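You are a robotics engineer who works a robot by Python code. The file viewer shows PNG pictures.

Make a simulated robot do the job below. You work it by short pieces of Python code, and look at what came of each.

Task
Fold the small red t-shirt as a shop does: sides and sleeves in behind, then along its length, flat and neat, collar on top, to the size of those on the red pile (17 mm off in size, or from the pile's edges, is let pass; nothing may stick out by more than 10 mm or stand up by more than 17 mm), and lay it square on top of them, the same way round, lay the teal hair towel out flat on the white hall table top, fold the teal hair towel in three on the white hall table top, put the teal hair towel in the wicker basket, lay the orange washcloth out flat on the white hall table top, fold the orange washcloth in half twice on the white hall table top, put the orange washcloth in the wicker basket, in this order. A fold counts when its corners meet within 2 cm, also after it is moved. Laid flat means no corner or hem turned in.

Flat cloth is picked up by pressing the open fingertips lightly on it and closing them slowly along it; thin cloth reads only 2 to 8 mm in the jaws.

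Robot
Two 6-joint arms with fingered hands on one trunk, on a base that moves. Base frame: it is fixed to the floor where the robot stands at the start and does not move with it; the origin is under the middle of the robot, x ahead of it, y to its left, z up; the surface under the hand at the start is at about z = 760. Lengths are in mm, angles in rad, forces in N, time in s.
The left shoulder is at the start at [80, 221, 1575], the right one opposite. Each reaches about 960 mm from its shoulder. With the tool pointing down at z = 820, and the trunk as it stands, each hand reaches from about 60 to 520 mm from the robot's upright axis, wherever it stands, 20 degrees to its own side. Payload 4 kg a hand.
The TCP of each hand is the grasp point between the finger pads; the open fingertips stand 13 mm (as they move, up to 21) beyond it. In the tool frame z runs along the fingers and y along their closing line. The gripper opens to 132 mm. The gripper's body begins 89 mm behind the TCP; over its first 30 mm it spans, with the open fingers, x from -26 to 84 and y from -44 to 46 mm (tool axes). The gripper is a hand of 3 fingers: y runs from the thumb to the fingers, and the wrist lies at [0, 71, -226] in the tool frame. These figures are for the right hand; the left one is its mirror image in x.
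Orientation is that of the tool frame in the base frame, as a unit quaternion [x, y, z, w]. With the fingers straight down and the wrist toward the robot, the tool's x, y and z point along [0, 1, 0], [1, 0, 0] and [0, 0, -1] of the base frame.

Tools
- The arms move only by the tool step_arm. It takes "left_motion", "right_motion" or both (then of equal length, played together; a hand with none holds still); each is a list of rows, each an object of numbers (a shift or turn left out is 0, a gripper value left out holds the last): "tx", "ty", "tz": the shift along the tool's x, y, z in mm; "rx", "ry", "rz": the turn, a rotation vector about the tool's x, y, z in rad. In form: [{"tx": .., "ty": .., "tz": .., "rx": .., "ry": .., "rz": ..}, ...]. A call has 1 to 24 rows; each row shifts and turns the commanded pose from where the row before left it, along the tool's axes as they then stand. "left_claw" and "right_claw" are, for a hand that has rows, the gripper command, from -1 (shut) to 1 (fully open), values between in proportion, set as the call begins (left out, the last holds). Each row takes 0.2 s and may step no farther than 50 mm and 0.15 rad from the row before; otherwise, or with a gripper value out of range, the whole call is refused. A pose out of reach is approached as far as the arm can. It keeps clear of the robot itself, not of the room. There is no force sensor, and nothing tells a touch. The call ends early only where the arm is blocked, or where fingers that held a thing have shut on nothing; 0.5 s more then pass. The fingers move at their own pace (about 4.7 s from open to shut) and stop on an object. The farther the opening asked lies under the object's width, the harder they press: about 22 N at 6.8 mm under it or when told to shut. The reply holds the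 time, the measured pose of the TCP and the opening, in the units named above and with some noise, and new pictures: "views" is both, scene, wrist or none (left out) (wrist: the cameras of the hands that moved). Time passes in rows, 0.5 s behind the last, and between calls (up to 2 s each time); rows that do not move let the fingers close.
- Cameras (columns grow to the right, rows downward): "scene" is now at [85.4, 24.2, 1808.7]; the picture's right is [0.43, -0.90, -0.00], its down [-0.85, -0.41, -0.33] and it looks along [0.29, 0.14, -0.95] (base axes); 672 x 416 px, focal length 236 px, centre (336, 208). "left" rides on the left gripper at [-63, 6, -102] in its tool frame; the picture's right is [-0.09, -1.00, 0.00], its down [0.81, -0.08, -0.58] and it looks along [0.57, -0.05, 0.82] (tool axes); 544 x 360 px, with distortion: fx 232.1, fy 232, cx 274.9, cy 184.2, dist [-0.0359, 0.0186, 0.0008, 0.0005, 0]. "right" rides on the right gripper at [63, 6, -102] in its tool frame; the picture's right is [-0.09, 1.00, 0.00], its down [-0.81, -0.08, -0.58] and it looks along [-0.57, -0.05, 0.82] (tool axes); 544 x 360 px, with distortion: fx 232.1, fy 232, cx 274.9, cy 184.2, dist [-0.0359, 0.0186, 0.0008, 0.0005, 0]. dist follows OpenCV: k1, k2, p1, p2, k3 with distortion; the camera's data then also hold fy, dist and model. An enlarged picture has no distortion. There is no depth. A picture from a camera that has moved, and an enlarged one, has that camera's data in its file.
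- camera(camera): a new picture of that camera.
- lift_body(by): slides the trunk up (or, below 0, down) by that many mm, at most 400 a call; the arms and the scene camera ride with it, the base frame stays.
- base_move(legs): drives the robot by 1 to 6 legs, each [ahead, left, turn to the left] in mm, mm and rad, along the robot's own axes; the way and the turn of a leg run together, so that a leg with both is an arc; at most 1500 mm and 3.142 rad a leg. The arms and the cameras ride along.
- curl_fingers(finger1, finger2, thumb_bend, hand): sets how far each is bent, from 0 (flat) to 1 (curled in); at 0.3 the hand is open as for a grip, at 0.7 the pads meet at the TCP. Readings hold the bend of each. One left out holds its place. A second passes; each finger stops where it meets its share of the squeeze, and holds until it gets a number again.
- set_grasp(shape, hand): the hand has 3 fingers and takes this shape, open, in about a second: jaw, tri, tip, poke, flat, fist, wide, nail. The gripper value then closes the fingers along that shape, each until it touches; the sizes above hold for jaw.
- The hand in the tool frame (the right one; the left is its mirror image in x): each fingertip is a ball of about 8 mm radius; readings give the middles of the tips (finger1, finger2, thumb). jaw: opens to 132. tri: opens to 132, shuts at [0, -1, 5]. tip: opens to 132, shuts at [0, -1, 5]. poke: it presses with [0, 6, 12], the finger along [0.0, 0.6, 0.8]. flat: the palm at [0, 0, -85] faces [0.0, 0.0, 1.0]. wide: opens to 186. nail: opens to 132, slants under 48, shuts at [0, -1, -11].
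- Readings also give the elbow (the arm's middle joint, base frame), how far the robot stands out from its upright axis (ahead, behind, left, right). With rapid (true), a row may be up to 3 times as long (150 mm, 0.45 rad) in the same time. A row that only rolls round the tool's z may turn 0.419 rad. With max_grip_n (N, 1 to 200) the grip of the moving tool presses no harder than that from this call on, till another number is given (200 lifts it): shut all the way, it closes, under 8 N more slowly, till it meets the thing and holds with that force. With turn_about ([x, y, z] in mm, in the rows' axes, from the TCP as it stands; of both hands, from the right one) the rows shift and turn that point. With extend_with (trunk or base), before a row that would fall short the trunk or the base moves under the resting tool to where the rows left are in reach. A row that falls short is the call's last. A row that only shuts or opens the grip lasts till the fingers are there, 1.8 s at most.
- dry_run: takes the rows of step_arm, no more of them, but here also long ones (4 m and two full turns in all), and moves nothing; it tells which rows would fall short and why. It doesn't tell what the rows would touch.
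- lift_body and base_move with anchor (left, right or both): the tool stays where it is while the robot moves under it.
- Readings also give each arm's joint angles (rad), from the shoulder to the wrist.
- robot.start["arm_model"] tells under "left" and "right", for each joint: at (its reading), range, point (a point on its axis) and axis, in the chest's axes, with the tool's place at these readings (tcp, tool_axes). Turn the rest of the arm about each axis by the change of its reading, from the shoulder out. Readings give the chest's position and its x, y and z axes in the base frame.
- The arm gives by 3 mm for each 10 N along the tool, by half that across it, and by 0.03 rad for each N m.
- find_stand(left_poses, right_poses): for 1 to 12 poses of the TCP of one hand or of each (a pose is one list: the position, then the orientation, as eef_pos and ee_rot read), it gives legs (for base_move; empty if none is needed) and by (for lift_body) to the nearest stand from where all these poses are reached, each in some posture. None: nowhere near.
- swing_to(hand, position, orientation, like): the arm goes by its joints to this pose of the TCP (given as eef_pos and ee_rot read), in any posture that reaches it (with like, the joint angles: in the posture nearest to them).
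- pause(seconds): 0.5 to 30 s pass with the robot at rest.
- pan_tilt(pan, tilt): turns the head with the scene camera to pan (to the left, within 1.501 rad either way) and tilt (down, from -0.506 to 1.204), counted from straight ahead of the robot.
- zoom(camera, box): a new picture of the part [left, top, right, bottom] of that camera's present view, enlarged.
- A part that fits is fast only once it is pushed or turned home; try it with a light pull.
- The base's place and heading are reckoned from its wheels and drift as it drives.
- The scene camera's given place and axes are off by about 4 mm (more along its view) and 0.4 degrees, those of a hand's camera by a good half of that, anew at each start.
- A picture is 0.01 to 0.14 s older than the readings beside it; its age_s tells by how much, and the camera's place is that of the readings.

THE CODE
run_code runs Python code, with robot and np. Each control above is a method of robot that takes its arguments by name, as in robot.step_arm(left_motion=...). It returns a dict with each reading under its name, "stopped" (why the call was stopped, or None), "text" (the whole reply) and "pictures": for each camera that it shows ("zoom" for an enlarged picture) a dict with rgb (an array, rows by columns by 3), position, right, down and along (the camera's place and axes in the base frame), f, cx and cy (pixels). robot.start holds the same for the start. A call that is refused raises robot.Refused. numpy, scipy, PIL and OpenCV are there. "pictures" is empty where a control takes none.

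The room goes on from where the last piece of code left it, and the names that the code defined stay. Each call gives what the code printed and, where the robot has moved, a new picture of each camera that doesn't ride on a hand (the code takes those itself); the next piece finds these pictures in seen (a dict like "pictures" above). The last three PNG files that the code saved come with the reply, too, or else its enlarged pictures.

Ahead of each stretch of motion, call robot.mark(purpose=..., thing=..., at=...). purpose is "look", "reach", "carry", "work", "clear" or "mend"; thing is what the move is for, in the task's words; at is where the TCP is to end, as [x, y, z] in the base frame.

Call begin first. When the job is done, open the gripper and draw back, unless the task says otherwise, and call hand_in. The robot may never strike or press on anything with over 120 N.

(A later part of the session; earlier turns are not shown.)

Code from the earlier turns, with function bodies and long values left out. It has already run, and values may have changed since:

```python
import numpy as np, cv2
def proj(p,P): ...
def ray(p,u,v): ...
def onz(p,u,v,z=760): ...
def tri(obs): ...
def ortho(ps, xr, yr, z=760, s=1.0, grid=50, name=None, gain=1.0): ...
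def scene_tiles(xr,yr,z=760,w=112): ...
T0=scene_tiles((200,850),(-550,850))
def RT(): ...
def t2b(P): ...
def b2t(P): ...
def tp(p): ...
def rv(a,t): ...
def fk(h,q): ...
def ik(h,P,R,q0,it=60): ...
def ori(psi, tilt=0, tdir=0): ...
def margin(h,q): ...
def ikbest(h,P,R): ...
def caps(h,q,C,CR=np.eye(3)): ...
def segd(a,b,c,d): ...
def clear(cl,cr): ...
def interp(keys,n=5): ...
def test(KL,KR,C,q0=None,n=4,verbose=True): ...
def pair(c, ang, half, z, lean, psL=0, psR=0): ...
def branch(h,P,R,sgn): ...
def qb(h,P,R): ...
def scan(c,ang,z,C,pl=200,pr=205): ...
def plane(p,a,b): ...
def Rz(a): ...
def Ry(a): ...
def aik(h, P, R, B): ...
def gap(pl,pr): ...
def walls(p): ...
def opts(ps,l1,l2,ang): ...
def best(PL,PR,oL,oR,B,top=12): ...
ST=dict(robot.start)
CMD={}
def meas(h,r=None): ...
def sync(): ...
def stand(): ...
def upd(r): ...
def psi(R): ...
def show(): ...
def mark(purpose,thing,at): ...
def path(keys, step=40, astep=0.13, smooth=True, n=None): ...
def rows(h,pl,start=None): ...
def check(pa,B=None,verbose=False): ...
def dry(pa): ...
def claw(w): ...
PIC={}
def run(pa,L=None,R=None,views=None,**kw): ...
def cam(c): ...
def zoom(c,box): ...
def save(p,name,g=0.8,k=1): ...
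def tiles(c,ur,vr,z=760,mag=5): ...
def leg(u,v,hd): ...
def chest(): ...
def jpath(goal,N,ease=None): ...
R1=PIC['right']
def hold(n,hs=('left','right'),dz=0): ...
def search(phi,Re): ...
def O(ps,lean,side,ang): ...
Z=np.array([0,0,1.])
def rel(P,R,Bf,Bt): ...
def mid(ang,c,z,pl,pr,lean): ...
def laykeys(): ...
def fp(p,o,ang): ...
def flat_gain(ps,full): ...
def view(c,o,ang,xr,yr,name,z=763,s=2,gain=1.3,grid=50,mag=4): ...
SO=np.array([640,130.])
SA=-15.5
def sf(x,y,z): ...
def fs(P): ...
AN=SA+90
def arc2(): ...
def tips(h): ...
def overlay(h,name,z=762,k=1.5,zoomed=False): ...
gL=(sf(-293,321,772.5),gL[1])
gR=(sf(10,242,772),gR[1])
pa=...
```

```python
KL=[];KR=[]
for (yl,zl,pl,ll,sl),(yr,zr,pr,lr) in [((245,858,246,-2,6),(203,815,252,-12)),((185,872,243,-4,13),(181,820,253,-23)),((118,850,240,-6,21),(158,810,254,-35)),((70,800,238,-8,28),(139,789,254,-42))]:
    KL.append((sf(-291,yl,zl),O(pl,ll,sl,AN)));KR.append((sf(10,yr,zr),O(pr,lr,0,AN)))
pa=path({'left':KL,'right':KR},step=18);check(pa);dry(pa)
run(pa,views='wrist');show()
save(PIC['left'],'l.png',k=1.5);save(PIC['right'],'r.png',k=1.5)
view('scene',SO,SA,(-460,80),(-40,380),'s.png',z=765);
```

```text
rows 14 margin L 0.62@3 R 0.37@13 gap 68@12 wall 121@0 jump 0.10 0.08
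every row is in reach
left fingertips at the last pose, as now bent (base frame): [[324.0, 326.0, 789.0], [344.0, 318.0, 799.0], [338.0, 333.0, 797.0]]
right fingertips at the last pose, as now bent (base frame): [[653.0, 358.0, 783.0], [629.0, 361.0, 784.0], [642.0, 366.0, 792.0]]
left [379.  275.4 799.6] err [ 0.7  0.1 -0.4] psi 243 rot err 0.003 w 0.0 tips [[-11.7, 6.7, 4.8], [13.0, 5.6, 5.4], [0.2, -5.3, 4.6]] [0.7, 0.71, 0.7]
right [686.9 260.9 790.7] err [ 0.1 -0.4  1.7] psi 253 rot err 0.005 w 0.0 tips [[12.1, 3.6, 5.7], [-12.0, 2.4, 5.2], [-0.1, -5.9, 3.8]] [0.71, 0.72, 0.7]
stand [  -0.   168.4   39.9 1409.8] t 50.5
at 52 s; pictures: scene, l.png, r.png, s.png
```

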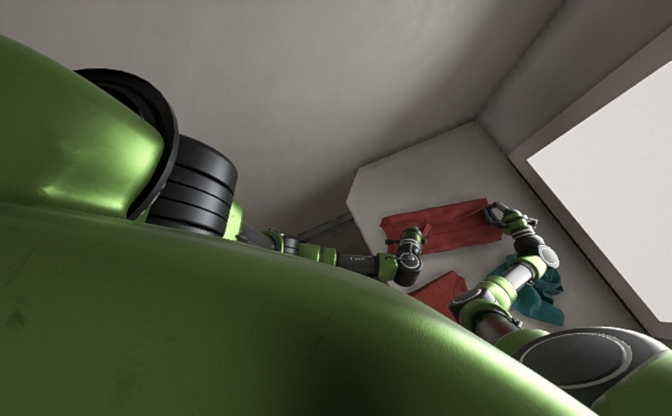

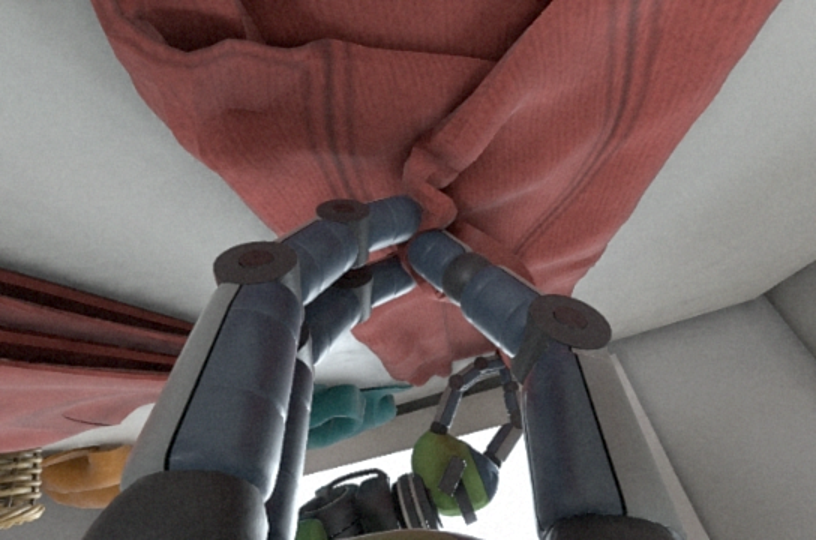

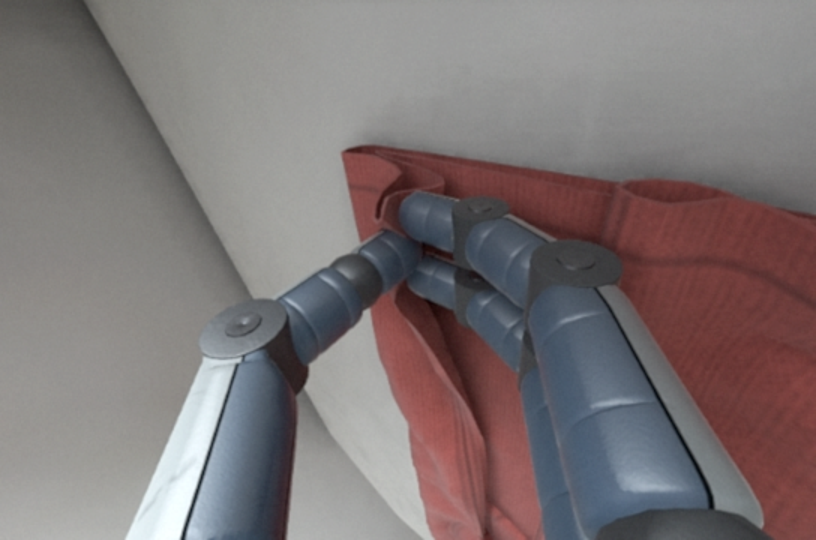

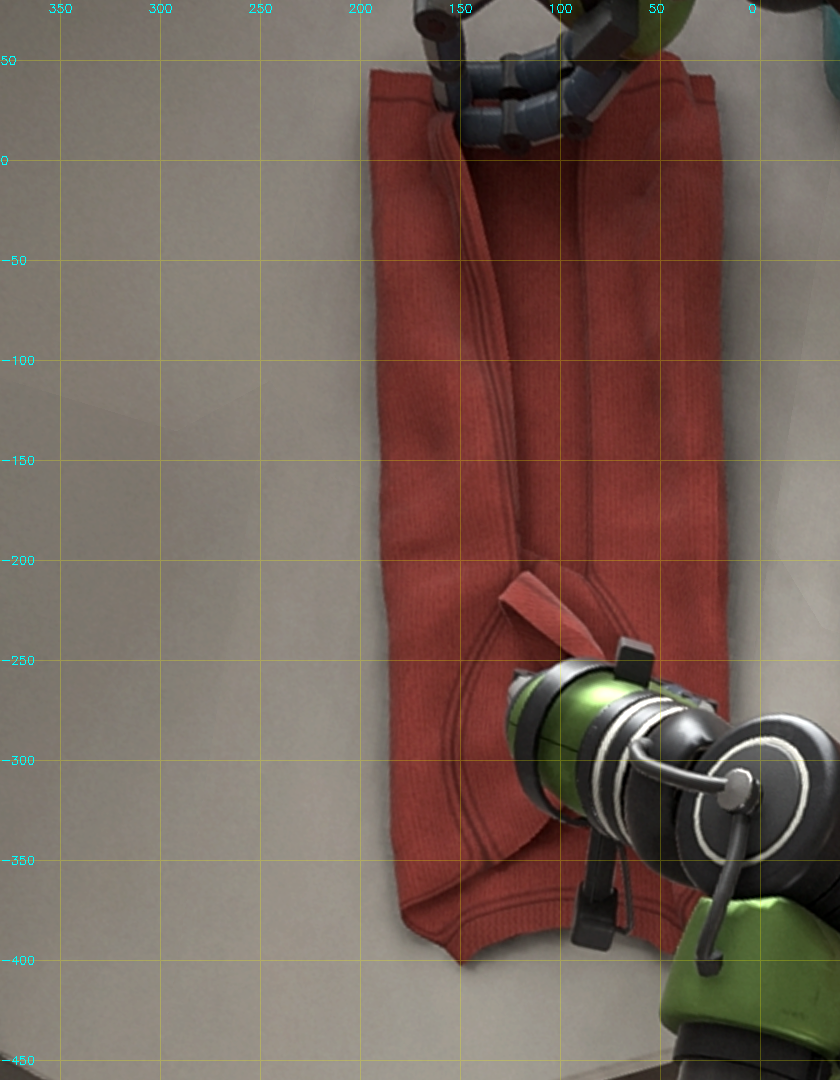

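```python
mark('clear','small red t-shirt',sf(20,110,870))
pa=path({'right':[(sf(10,135,795),O(254,-45,0,AN))]},n=5);run(pa,R=32)
pa=path({'right':[(sf(18,118,820),O(254,-42,0,AN)),(sf(30,90,880),O(250,-35,-5,AN))],'left':[(sf(-291,74,806),O(242,-14,24,AN)),(sf(-291,74,803),O(248,-30,18,AN))]},step=20);check(pa);dry(pa)
save(cam('right'),'r.png',k=1.5)
```

```text
rows 5 margin L 0.33@4 R 0.46@0 gap 11@4 wall 141@4 jump 0.11 0.12
every row is in reach
left fingertips at the last pose, as now bent (base frame): [[324.0, 330.0, 792.0], [347.0, 327.0, 799.0], [336.0, 338.0, 801.0]]
right fingertips at the last pose, as now bent (base frame): [[661.0, 289.0, 862.0], [638.0, 293.0, 865.0], [660.0, 330.0, 892.0]]
at 53 s; pictures: scene, r.png
```

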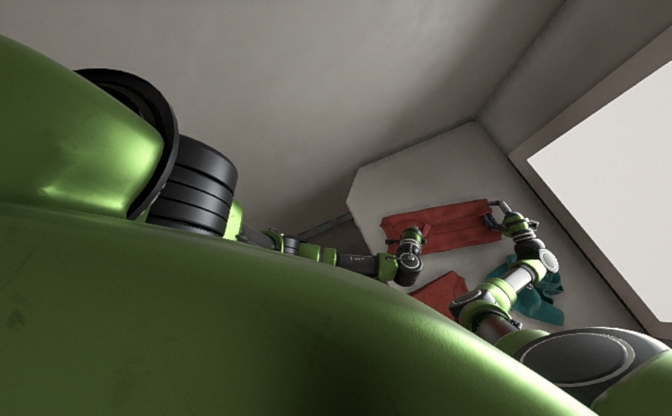

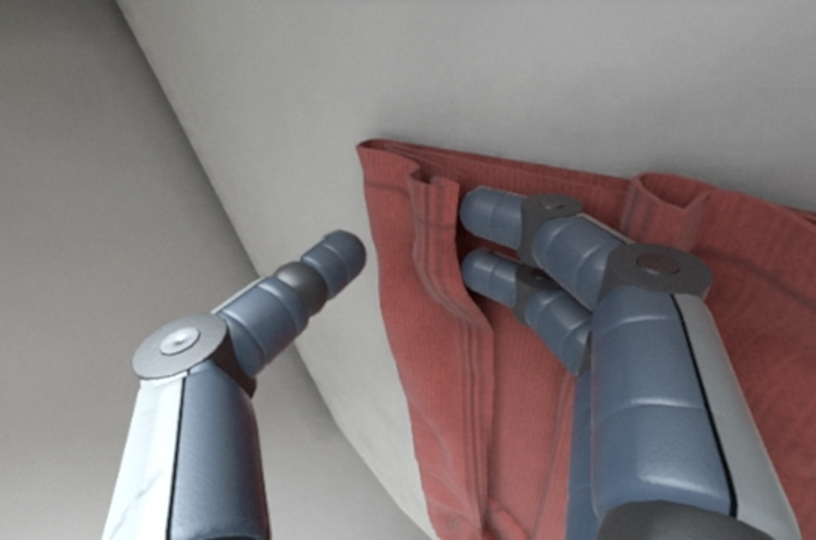

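```python
pa=path({'right':[(sf(18,120,822),O(254,-42,0,AN)),(sf(25,80,885),O(246,-35,-5,AN))],'left':[(sf(-291,74,808),O(242,-12,26,AN)),(sf(-291,73,805),O(246,-25,22,AN))]},step=20);check(pa)
run(pa)
pa=path({'left':[(sf(-291,68,808),O(246,-25,22,AN))]},n=5);run(pa,L=36,views='wrist');save(PIC['left'],'l0.png',k=1.5)
pa=path({'left':[(sf(-294,62,835),O(242,-18,22,AN)),(sf(-310,70,880),O(225,-5,15,AN))]},step=20);check(pa);run(pa,views='wrist');show()
view('left',SO,SA,(-440,-100),(-30,230),'l.png',s=3,z=768)
view('right',SO,SA,(-200,80),(-30,230),'r.png',s=3,z=768)
view('scene',SO,SA,(-460,80),(-40,380),'s.png',z=765);
```

```text
rows 6 margin L 0.41@5 R 0.45@0 gap 16@5 wall 149@4 jump 0.07 0.12
rows 5 margin L 0.45@0 R 0.68@0 gap 8@0 wall 150@0 jump 0.17 0.00
left [360.9 280.6 879.6] err [ 0.9  0.3 -0.4] psi 226 rot err 0.009 w 36.1 tips [[-11.5, 25.7, 4.5], [12.3, 25.9, 5.5], [1.1, -27.9, 4.6]] [0.59, 0.59, 0.59]
right [685.  199.9 886.2] err [-0.5 -0.5  1.2] psi 241 rot err 0.002 w 33.6 tips [[12.4, 24.1, 5.0], [-12.1, 23.3, 4.6], [0.5, -25.1, 4.0]] [0.6, 0.6, 0.6]
stand [  -0.   168.4   39.9 1409.8] t 58.0
at 58 s; pictures: scene, l.png, r.png, s.png
```

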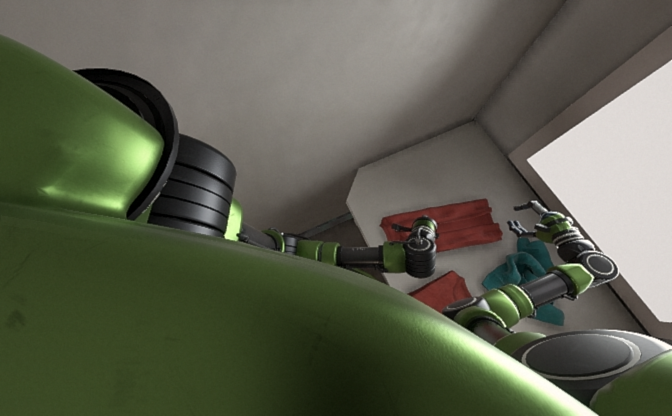

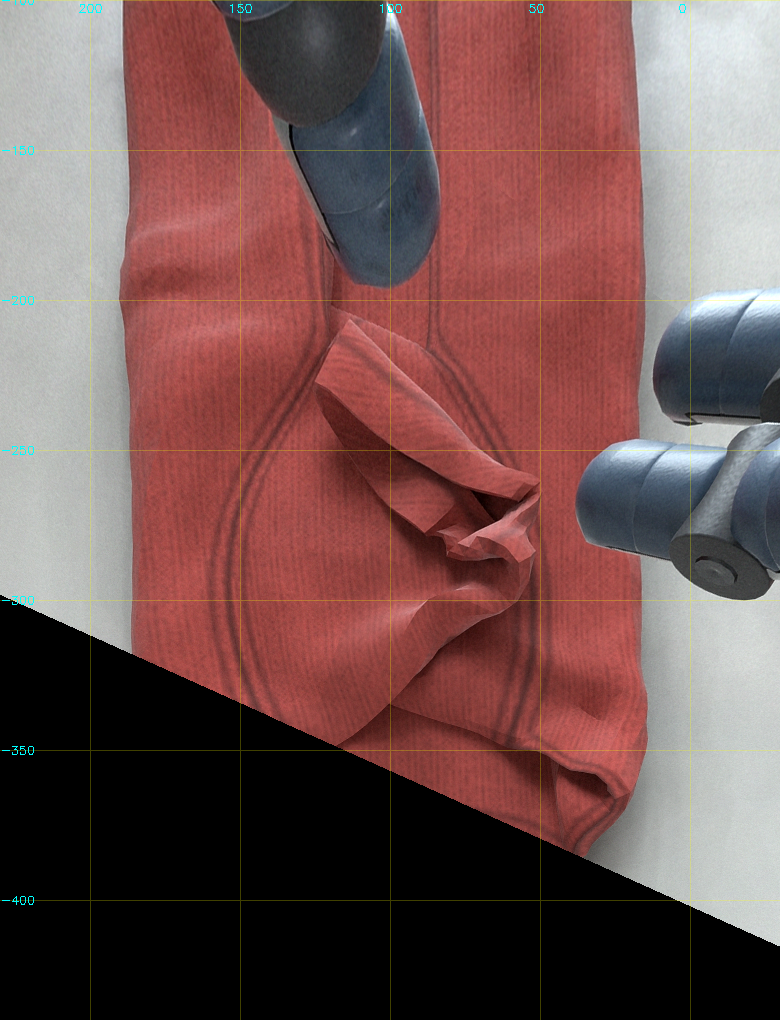

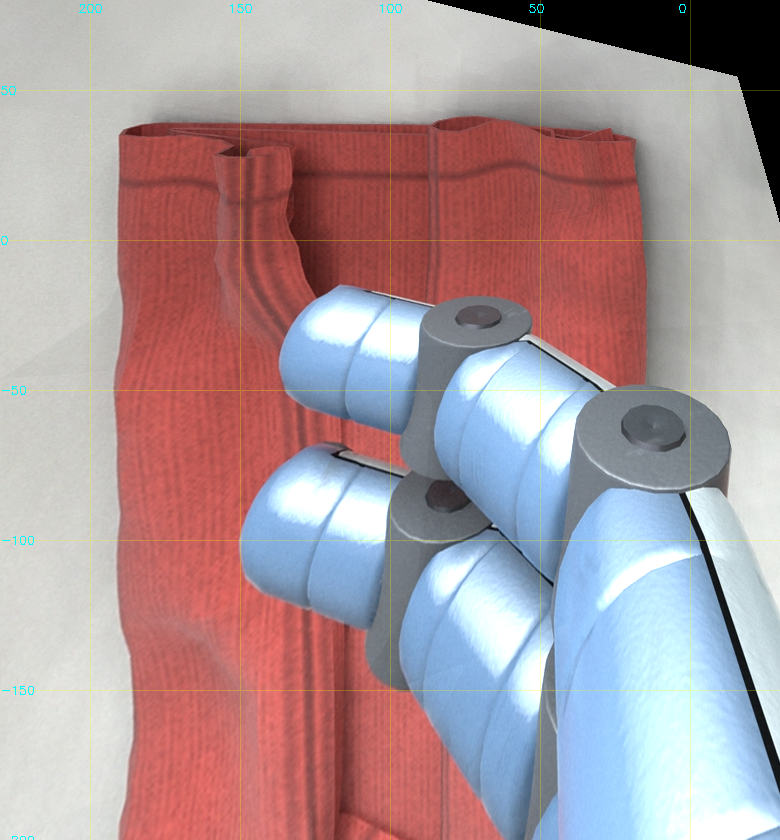

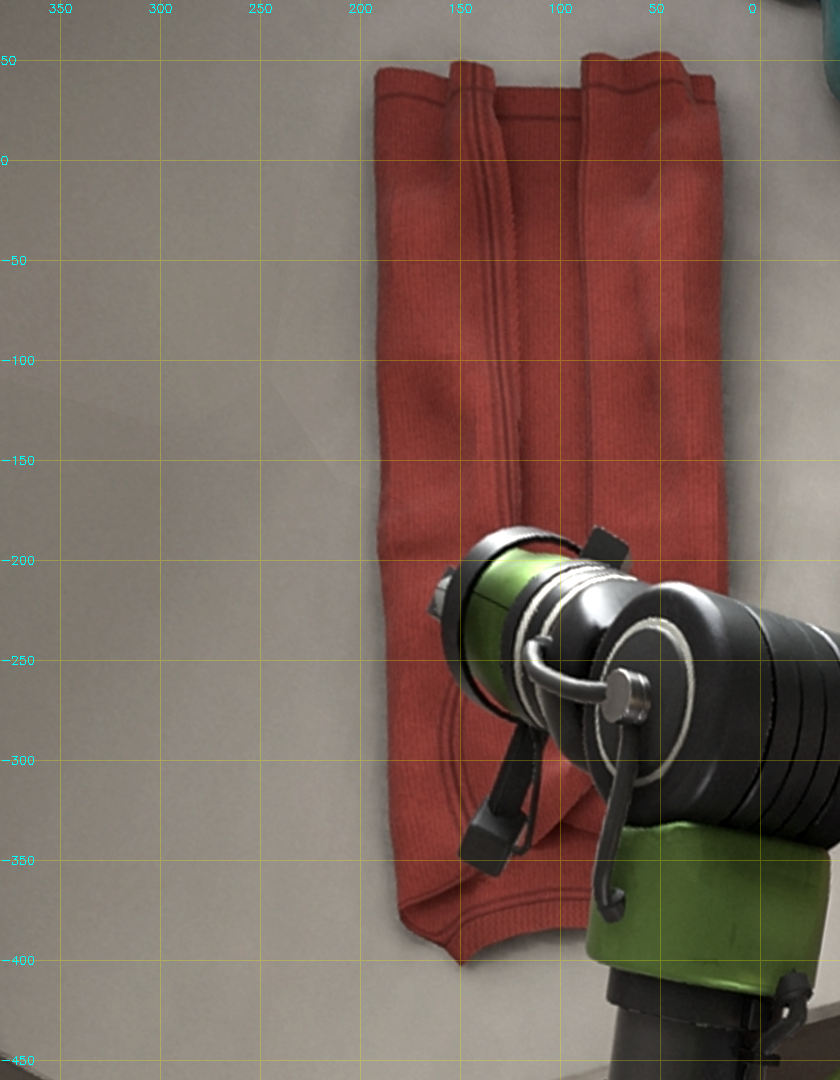

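```python
for c,n,w in(('left','l.png',170),('right','r.png',100)):
    p=cam(c);x=proj(p,sf(-265,85,780));print(c,x);H=w*360/544
    x0=np.clip(x[0]-w/2,0,544-w);y0=np.clip(x[1]-H/2,0,360-H);save(zoom(c,[x0,y0,x0+w,y0+H]),n,k=1.6,g=0.75)
save(PIC['right'],'z.png',k=1.5)
```

```text
left [288.2 122. ]
right [362.1 273.3]
at 58 s; pictures: l.png, r.png, z.png
```

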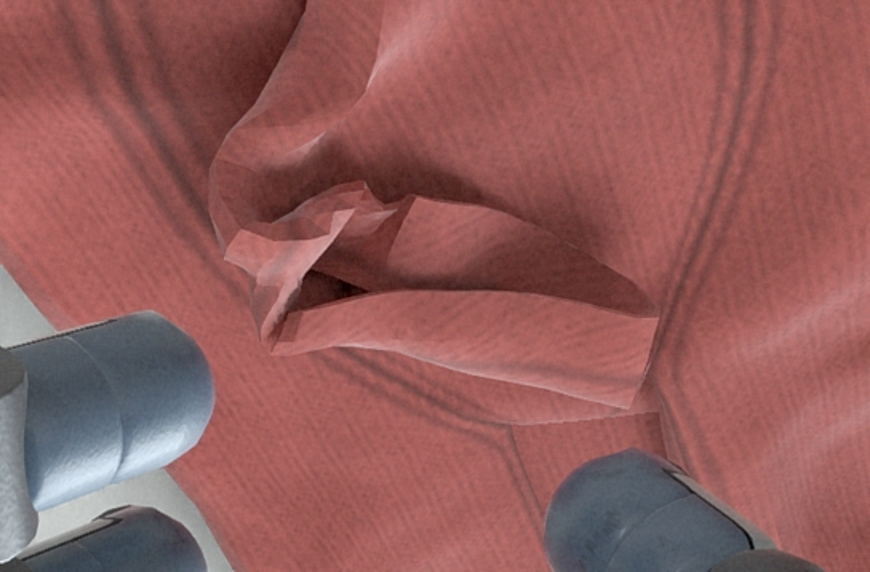

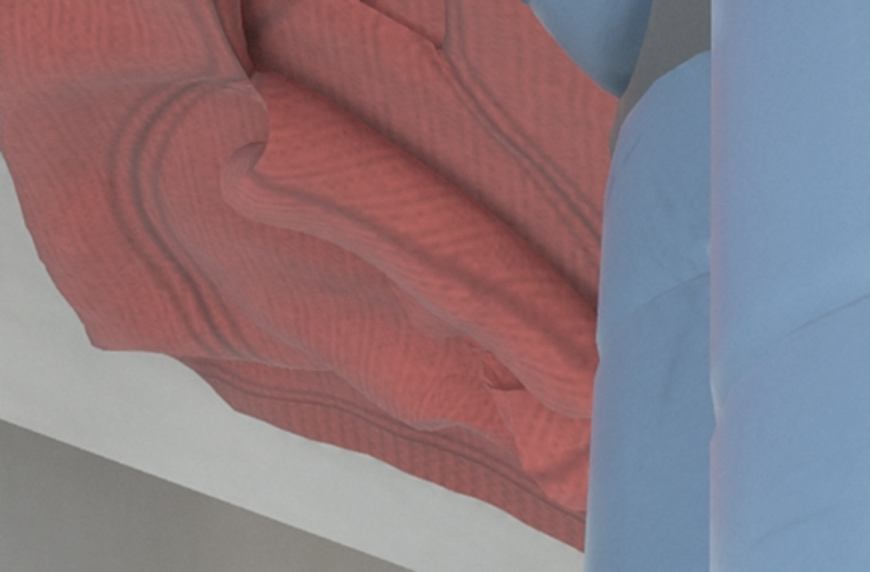

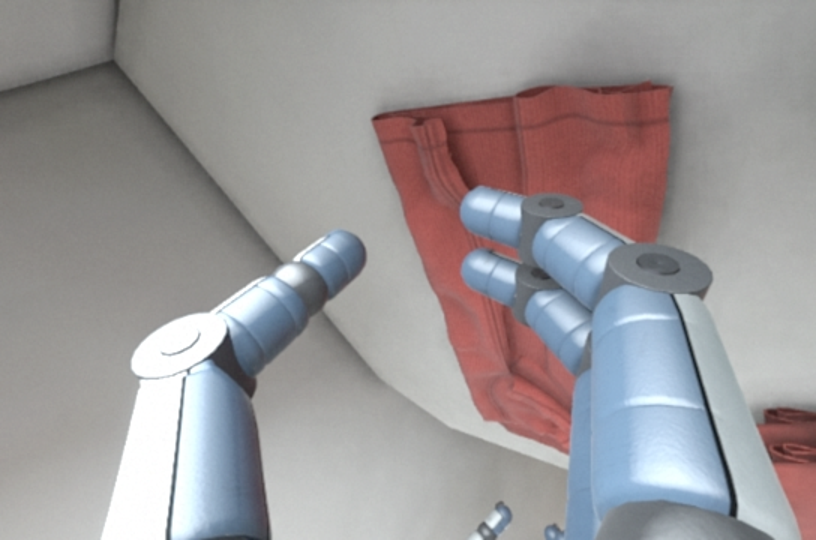

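```python
for ps in(255,265,275,285):
    print(ps,end=' ');check({'left':[(sf(-278,120,786),ori(ps,3,ps-180))],'right':[(np.array([600,-20,950.]),ori(200))]})
for B in[(0,295,0,1575),(0,295,0,1500),(0,295,-15,1575),(0,280,0,1575),(-60,295,0,1500)]:
  for pl in(165,175):
    print(B,pl,end=' ');r=check({'left':[(sf(-368,166,776),ori(pl))],'right':[(sf(-362,32,776),ori(165))]},B);print('   ',np.round(r['left'][0],2).tolist(),np.round(r['right'][0],2).tolist())
for B in[(0,60,0,1575),(0,100,0,1575),(0,60,0,1500)]:
  for u,z,ln in((490,1215,-20),(370,1110,0),(250,1000,25),(350,890,35),(440,805,50)):
    print(B,u,end=' ');check({'left':[(np.array([u,102.,z]),ori(185,ln,0))],'right':[(np.array([u,-32.,z]),ori(180,ln,0))]},B)
```

```text
255 rows 1 margin L 0.46@0 R 0.39@0 gap 141@0 wall 217@0 jump 0.00 0.00
265 rows 1 margin L 0.37@0 R 0.39@0 gap 141@0 wall 217@0 jump 0.00 0.00
275 rows 1 margin L 0.28@0 R 0.39@0 gap 143@0 wall 217@0 jump 0.00 0.00
285 rows 1 margin L 0.21@0 R 0.39@0 gap 147@0 wall 217@0 jump 0.00 0.00
(0, 295, 0, 1575) 165 rows 1 margin L 0.51@0 R 0.59@0 gap 34@0 wall 43@0 jump 0.00 0.00
    [[-0.54, -0.29, -0.0, 1.33, -0.47, -0.4, -2.5]] [[-0.93, -0.19, -0.0, 1.25, -0.82, -0.95, -1.49]]
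(0, 295, 0, 1575) 175 rows 1 margin L 0.68@0 R 0.59@0 gap 22@0 wall 42@0 jump 0.00 0.00
    [[-0.59, -0.28, -0.0, 1.32, -0.68, -0.51, -2.12]] [[-0.93, -0.19, -0.0, 1.25, -0.82, -0.95, -1.49]]
(0, 295, 0, 1500) 165 rows 1 margin L 0.33@0 R 0.87@0 gap 34@0 wall 23@0 jump 0.00 0.00
    [[-0.54, -0.39, -0.0, 1.65, -0.31, -0.61, -2.67]] [[-0.93, -0.29, -0.0, 1.58, -0.73, -1.12, -1.68]]
(0, 295, 0, 1500) 175 rows 1 margin L 0.66@0 R 0.87@0 gap 22@0 wall 21@0 jump 0.00 0.00
    [[-0.59, -0.38, -0.0, 1.65, -0.5, -0.7, -2.34]] [[-0.93, -0.29, -0.0, 1.58, -0.73, -1.12, -1.68]]
(0, 295, -15, 1575) 165 rows 1 margin L 0.61@0 R 0.44@0 gap 34@0 wall 43@0 jump 0.00 0.00
    [[-0.3, -0.43, -0.0, 1.42, -0.55, -0.37, -2.39]] [[-1.06, -0.06, -0.0, 1.12, -0.83, -0.86, -1.59]]
(0, 295, -15, 1575) 175 rows 1 margin L 0.74@0 R 0.44@0 gap 22@0 wall 38@0 jump 0.00 0.00
    [[-0.37, -0.42, -0.0, 1.42, -0.77, -0.51, -2.0]] [[-1.06, -0.06, -0.0, 1.12, -0.83, -0.86, -1.59]]
(0, 280, 0, 1575) 165 rows 1 margin L 0.38@0 R 0.55@0 gap 34@0 wall 59@0 jump 0.00 0.00
    [[-0.47, -0.3, -0.0, 1.34, -0.38, -0.38, -2.62]] [[-0.96, -0.15, -0.0, 1.22, -0.82, -0.97, -1.47]]
(0, 280, 0, 1575) 175 rows 1 margin L 0.70@0 R 0.55@0 gap 22@0 wall 57@0 jump 0.00 0.00
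    [[-0.53, -0.29, -0.0, 1.34, -0.64, -0.48, -2.2]] [[-0.96, -0.15, -0.0, 1.22, -0.82, -0.97, -1.47]]
(-60, 295, 0, 1500) 165 rows 1 margin L 0.13@0 R 0.91@0 gap 34@0 wall 54@0 jump 0.00 0.00
    [[-0.42, -0.26, -0.0, 1.56, -0.18, -0.61, -2.87]] [[-0.76, -0.19, -0.0, 1.49, -0.7, -1.02, -1.83]]
(-60, 295, 0, 1500) 175 rows 1 margin L 0.47@0 R 0.91@0 gap 22@0 wall 53@0 jump 0.00 0.00
    [[-0.47, -0.25, -0.0, 1.55, -0.39, -0.68, -2.53]] [[-0.76, -0.19, -0.0, 1.49, -0.7, -1.02, -1.83]]
(0, 60, 0, 1575) 490 rows 1 margin L 0.28@0 R 0.20@0 gap 28@0 wall 325@0 jump 0.00 0.00
(0, 60, 0, 1575) 370 rows 1 margin L 0.30@0 R 0.22@0 gap 28@0 wall 293@0 jump 0.00 0.00
(0, 60, 0, 1575) 250 rows 1 margin L 0.41@0 R 0.42@0 gap 28@0 wall 265@0 jump 0.00 0.00
(0, 60, 0, 1575) 350 rows 1 margin L 0.44@0 R 0.23@0 gap 28@0 wall 325@0 jump 0.00 0.00
(0, 60, 0, 1575) 440 rows 1 margin L -0.39@0 R -0.31@0 gap 28@0 wall 288@0 jump 0.00 0.00
(0, 100, 0, 1575) 490 rows 1 margin L 0.35@0 R 0.11@0 gap 28@0 wall 285@0 jump 0.00 0.00
(0, 100, 0, 1575) 370 rows 1 margin L 0.37@0 R 0.18@0 gap 28@0 wall 271@0 jump 0.00 0.00
(0, 100, 0, 1575) 250 rows 1 margin L 0.37@0 R 0.28@0 gap 28@0 wall 241@0 jump 0.00 0.00
(0, 100, 0, 1575) 350 rows 1 margin L 0.53@0 R 0.12@0 gap 28@0 wall 285@0 jump 0.00 0.00
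(0, 100, 0, 1575) 440 rows 1 margin L -0.46@0 R -0.27@0 gap 28@0 wall 285@0 jump 0.00 0.00
(0, 60, 0, 1500) 490 rows 1 margin L 0.19@0 R 0.10@0 gap 28@0 wall 325@0 jump 0.00 0.00
(0, 60, 0, 1500) 370 rows 1 margin L 0.16@0 R 0.08@0 gap 28@0 wall 322@0 jump 0.00 0.00
(0, 60, 0, 1500) 250 rows 1 margin L 0.18@0 R 0.25@0 gap 28@0 wall 275@0 jump 0.00 0.00
(0, 60, 0, 1500) 350 rows 1 margin L 0.41@0 R 0.22@0 gap 28@0 wall 325@0 jump 0.00 0.00
(0, 60, 0, 1500) 440 rows 1 margin L -0.03@0 R 0.05@0 gap 28@0 wall 288@0 jump 0.00 0.00
at 58 s; pictures: none, as the robot has not moved
```

```python
mark('mend','small red t-shirt',sf(-284,121,780))
Rs=ori(280,2,100)
pa=path({'left':[(sf(-298,112,850),ori(255)),(sf(-287,124,810),Rs),(sf(-284,121,781),Rs)],'right':[(np.array([650,100,920.]),ori(255,25,-100)),(np.array([620,20,940.]),ori(275,22,-120)),(np.array([610,0,945.]),ori(280,22,-120))]},step=25,astep=0.14);check(pa);dry(pa)
run(pa,L=12,views='wrist');show();save(PIC['left'],'l.png',k=1.5)
```

```text
rows 10 margin L 0.18@7 R -0.12@9 gap 77@0 wall 156@0 jump 0.11 0.10
right hand would fall short: row 9, 10 (row 9: joint 5 at its end (1 is at the shoulder); short by 12.0 mm and 0.052 rad; the last pose is in reach with the trunk moved by 100.0 mm; with extend_with the robot looks for a place from which the rows are in reach)
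left fingertips at the last pose, as now bent (base frame): [[344.0, 349.0, 777.0], [367.0, 357.0, 777.0], [339.0, 403.0, 776.0]]
right fingertips at the last pose, as now bent (base frame): [[623.0, 72.0, 937.0], [601.0, 66.0, 932.0], [595.0, 113.0, 950.0]]
left [397.2 326.5 804.3] err [-1.5  4.  23.3] psi 280 rot err 0.002 w 13.4 tips [[-12.0, 13.5, 4.7], [11.8, 13.6, 4.6], [0.2, -15.8, 4.7]] [0.67, 0.66, 0.66]
right [621.8  25.4 938.7] err [11.8 25.4 -6.3] psi 276 rot err 0.115 w 33.6 tips [[12.4, 24.1, 5.0], [-12.1, 23.3, 4.6], [0.5, -25.1, 4.0]] [0.6, 0.6, 0.6]
stand [  -0.   168.4   39.9 1409.8] t 60.5
at 60 s; pictures: scene, l.png
```

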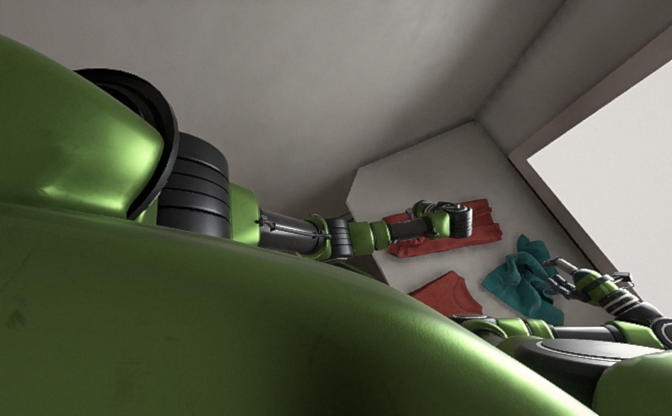

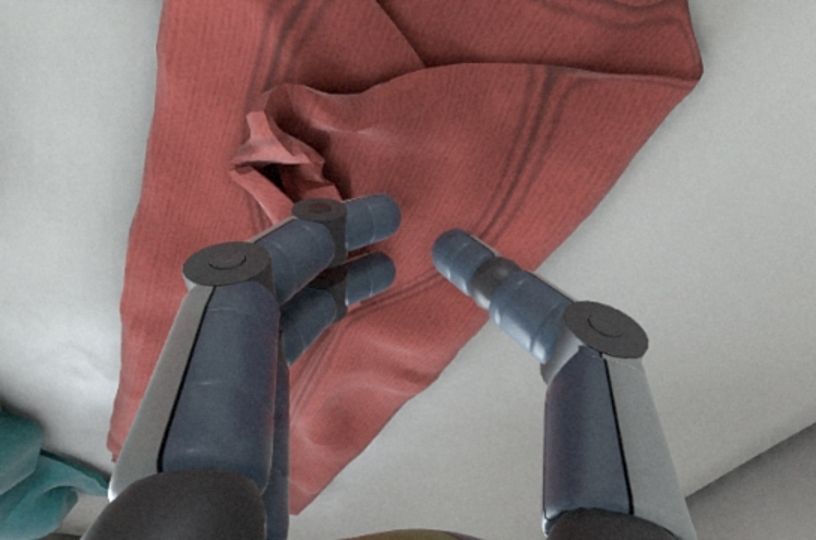

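```python
print(ST.keys())
_run=run
def run(pa,L=None,R=None,views=None,force=False,**kw):
    N=len(next(iter(pa.values())));k=int(np.ceil(N/24));idx=list(range(N-1,-1,-k))[::-1]
    t=robot.dry_run(**{h+'_motion':rows(h,[pl[i] for i in idx]) for h,pl in pa.items()})['text']
    if 'every row is in reach' not in t and not force: raise RuntimeError(t[:600])
    ok=_run(pa,L,R,views,**kw)
    for h in pa:
        if np.linalg.norm(meas(h)[0]-CMD[h][0])>9: print('OFF',h,meas(h)[0]-CMD[h][0]);ok=False
    return ok
sync()
run(path({'left':[(sf(-286,121,780),Rs)]},step=9),views='wrist');show();save(PIC['left'],'l.png',k=1.5)
```

```text
dict_keys(['stopped', 'text', 't', 'left_eef_pos', 'left_ee_rot', 'left_gripper_width', 'left_shape', 'left_bend', 'left_fingertips', 'left_joint angles', 'left_elbow', 'right_eef_pos', 'right_ee_rot', 'right_gripper_width', 'right_shape', 'right_bend', 'right_fingertips', 'right_joint angles', 'right_elbow', 'trunk travel left (down, up)', 'robot x, y, heading', 'stands out', 'chest position', 'chest axes', 'head pan, tilt', 'pictures', 'arm_model', "left joints allow a turn about the tool's z of", "right joints allow a turn about the tool's z of", 'right hand out of reach, approached as far as the arm can'])
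left [397.4 323.2 780.9] err [0.7 0.1 0.9] psi 280 rot err 0.003 w 13.4 tips [[-12.0, 13.5, 4.7], [11.8, 13.6, 4.6], [0.2, -15.8, 4.7]] [0.67, 0.66, 0.66]
right [622.   25.5 938.7] err [0.2 0.1 0. ] psi 276 rot err 0.002 w 33.6 tips [[12.4, 24.1, 5.0], [-12.1, 23.3, 4.6], [0.5, -25.1, 4.0]] [0.6, 0.6, 0.6]
stand [  -0.   168.4   39.9 1409.9] t 61.5
at 61 s; pictures: scene, l.png
```

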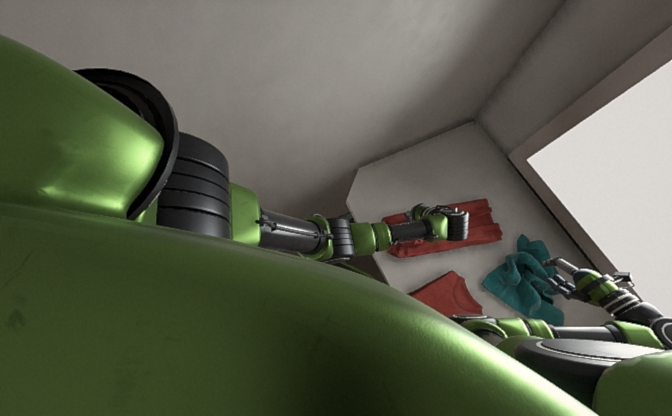

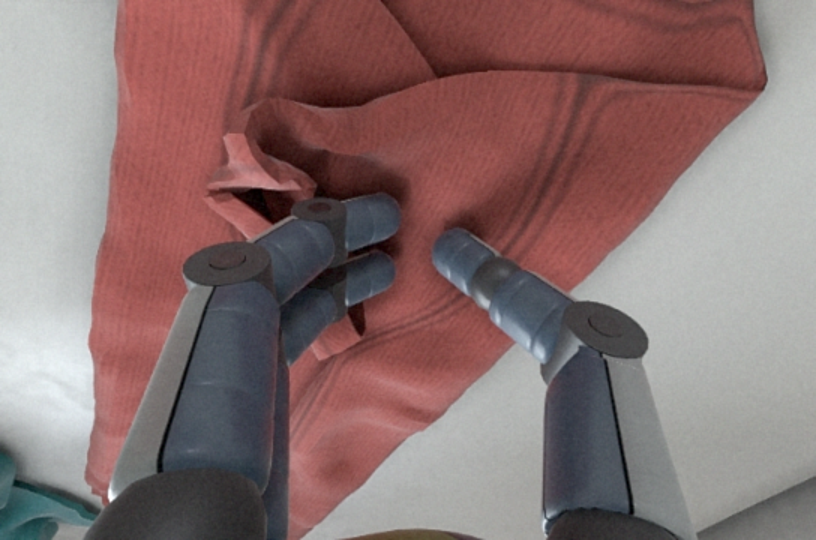

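```python
upd(robot.curl_fingers(finger1=0.42,finger2=0.42,hand='left'));show();save(cam('left'),'l.png',k=1.5)
```

```text
left [397.1 322.8 780.4] err [ 0.3 -0.2  0.4] psi 280 rot err 0.002 w 52.9 tips [[-12.9, 52.1, 5.9], [12.2, 52.2, 5.8], [0.2, -15.8, 4.7]] [0.43, 0.43, 0.66]
right [622.   25.4 938.7] err [ 0.2 -0.   0. ] psi 276 rot err 0.002 w 33.6 tips [[12.4, 24.1, 5.0], [-12.1, 23.3, 4.6], [0.5, -25.1, 4.0]] [0.6, 0.6, 0.6]
stand [  -0.   168.4   39.9 1409.8] t 62.7
at 63 s; pictures: scene, l.png
```

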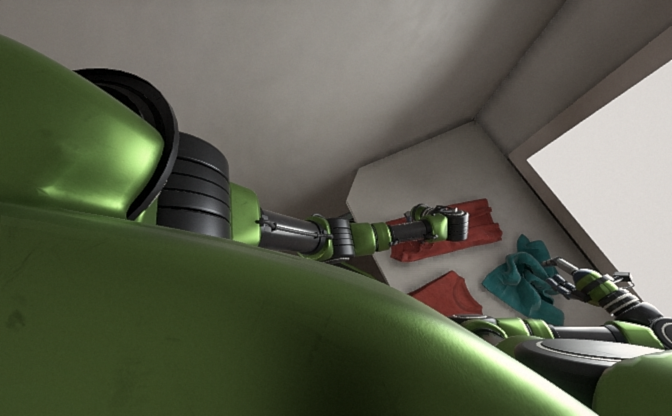

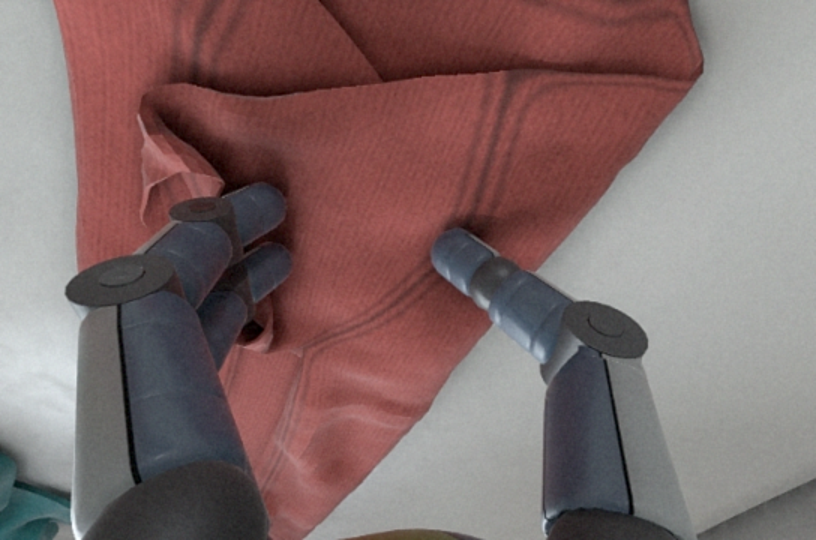

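```python
P,R=CMD['left'];th=P+R@np.array([0,-15.8,4.7]);R2_=ori(280,6,100);P2=th-R2_@np.array([0,-15.8,4.7])-3.0*Z
run(path({'left':[(P2,R2_)]},n=2));show();print(tips('left'))
upd(robot.curl_fingers(finger1=0.22,finger2=0.22,hand='left'));show();print(tips('left'));save(cam('left'),'l.png',k=1.5)
view('left',SO,SA,(-420,-140),(-50,210),'z.png',s=3,z=772);
```

```text
left [397.3 323.7 779.7] err [0.6 0.3 1.6] psi 280 rot err 0.004 w 54.0 tips [[-12.5, 53.9, 4.3], [11.7, 54.5, 5.5], [0.2, -15.6, 3.4]] [0.42, 0.42, 0.66]
right [621.7  25.6 938.8] err [-0.2  0.2  0.1] psi 276 rot err 0.002 w 33.6 tips [[12.4, 24.1, 5.0], [-12.1, 23.3, 4.6], [0.5, -25.1, 4.0]] [0.6, 0.6, 0.6]
stand [  -0.   168.4   39.9 1409.9] t 64.0
[[394.4 268.3 781. ]
 [418.4 271.8 779.9]
 [394.9 338.7 774.7]]
left [397.4 323.7 779.6] err [0.7 0.3 1.5] psi 280 rot err 0.004 w 79.8 tips [[-12.3, 79.6, 3.5], [12.2, 79.3, 3.4], [0.2, -15.6, 3.4]] [0.25, 0.25, 0.66]
right [621.9  25.4 938.7] err [ 0.1 -0.   0. ] psi 276 rot err 0.002 w 33.6 tips [[12.4, 24.1, 5.0], [-12.1, 23.3, 4.6], [0.5, -25.1, 4.0]] [0.6, 0.6, 0.6]
stand [  -0.   168.4   39.9 1409.8] t 65.4
[[399.1 243.2 784.3]
 [423.2 247.8 784.5]
 [395.  338.7 774.6]]
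at 66 s; pictures: scene, l.png, z.png
```

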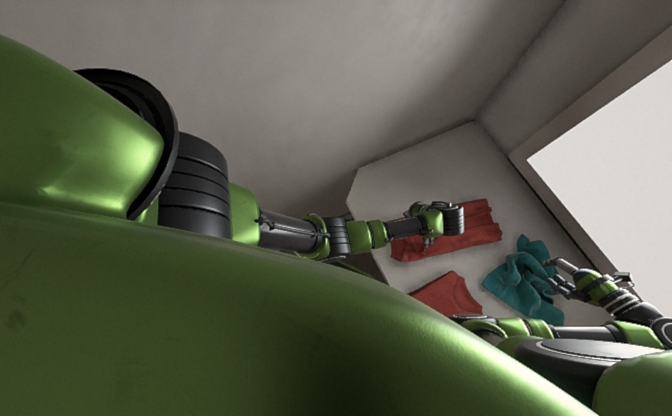

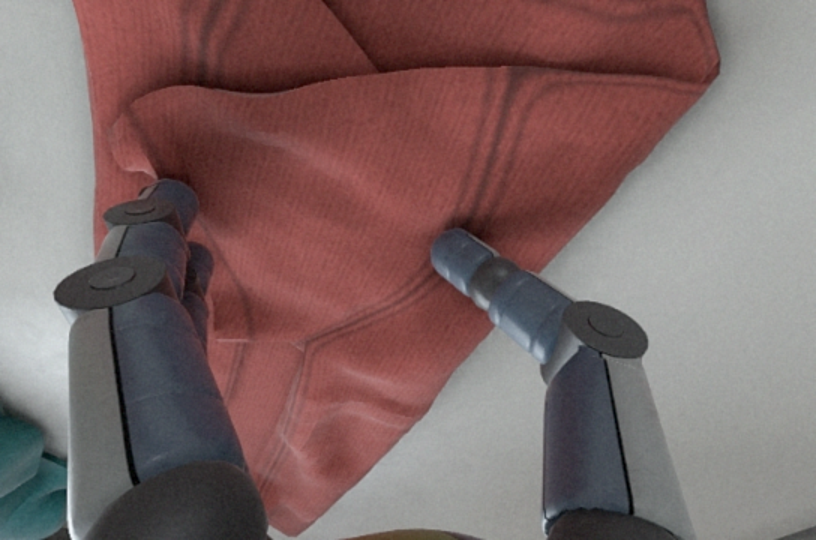

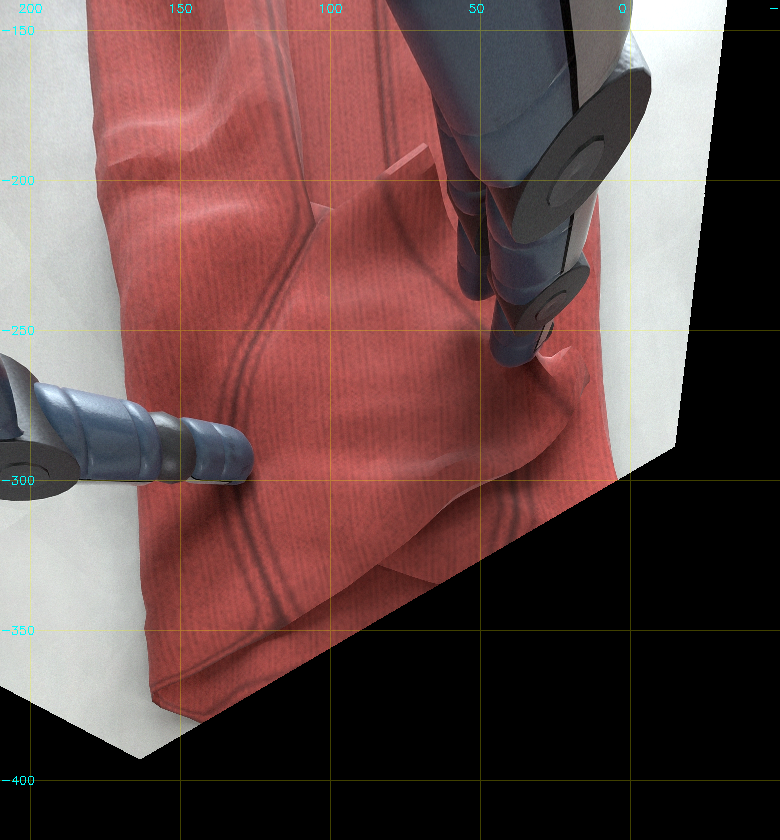

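```python
view('scene',SO,SA,(-460,80),(-60,260),'s.png',z=766,s=2.2);
```

```text
at 66 s; pictures: s.png
```

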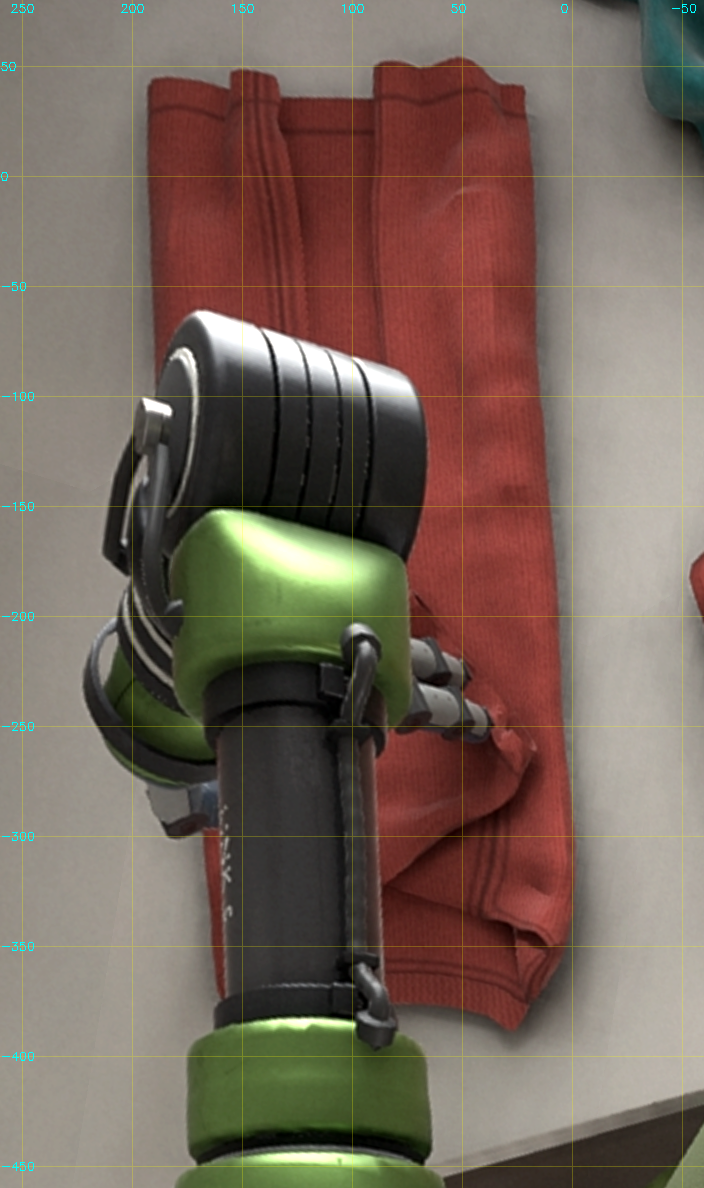

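```python
Tn=tiles('scene',(230,490),(-80,140),780,6)
a=ortho([tp(p) for p in T0],(220,500),(-80,150),z=784,s=3,name='a.png',gain=1.3,grid=20)
b=ortho(flat_gain(Tn,PIC['scene']),(220,500),(-80,150),z=784,s=3,name='b.png',gain=1.3,grid=20)
ortho([R1],(300,500),(-20,150),z=784,s=4,name='c.png',gain=1.2,grid=20);
```

```text
at 66 s; pictures: a.png, b.png, c.png
```

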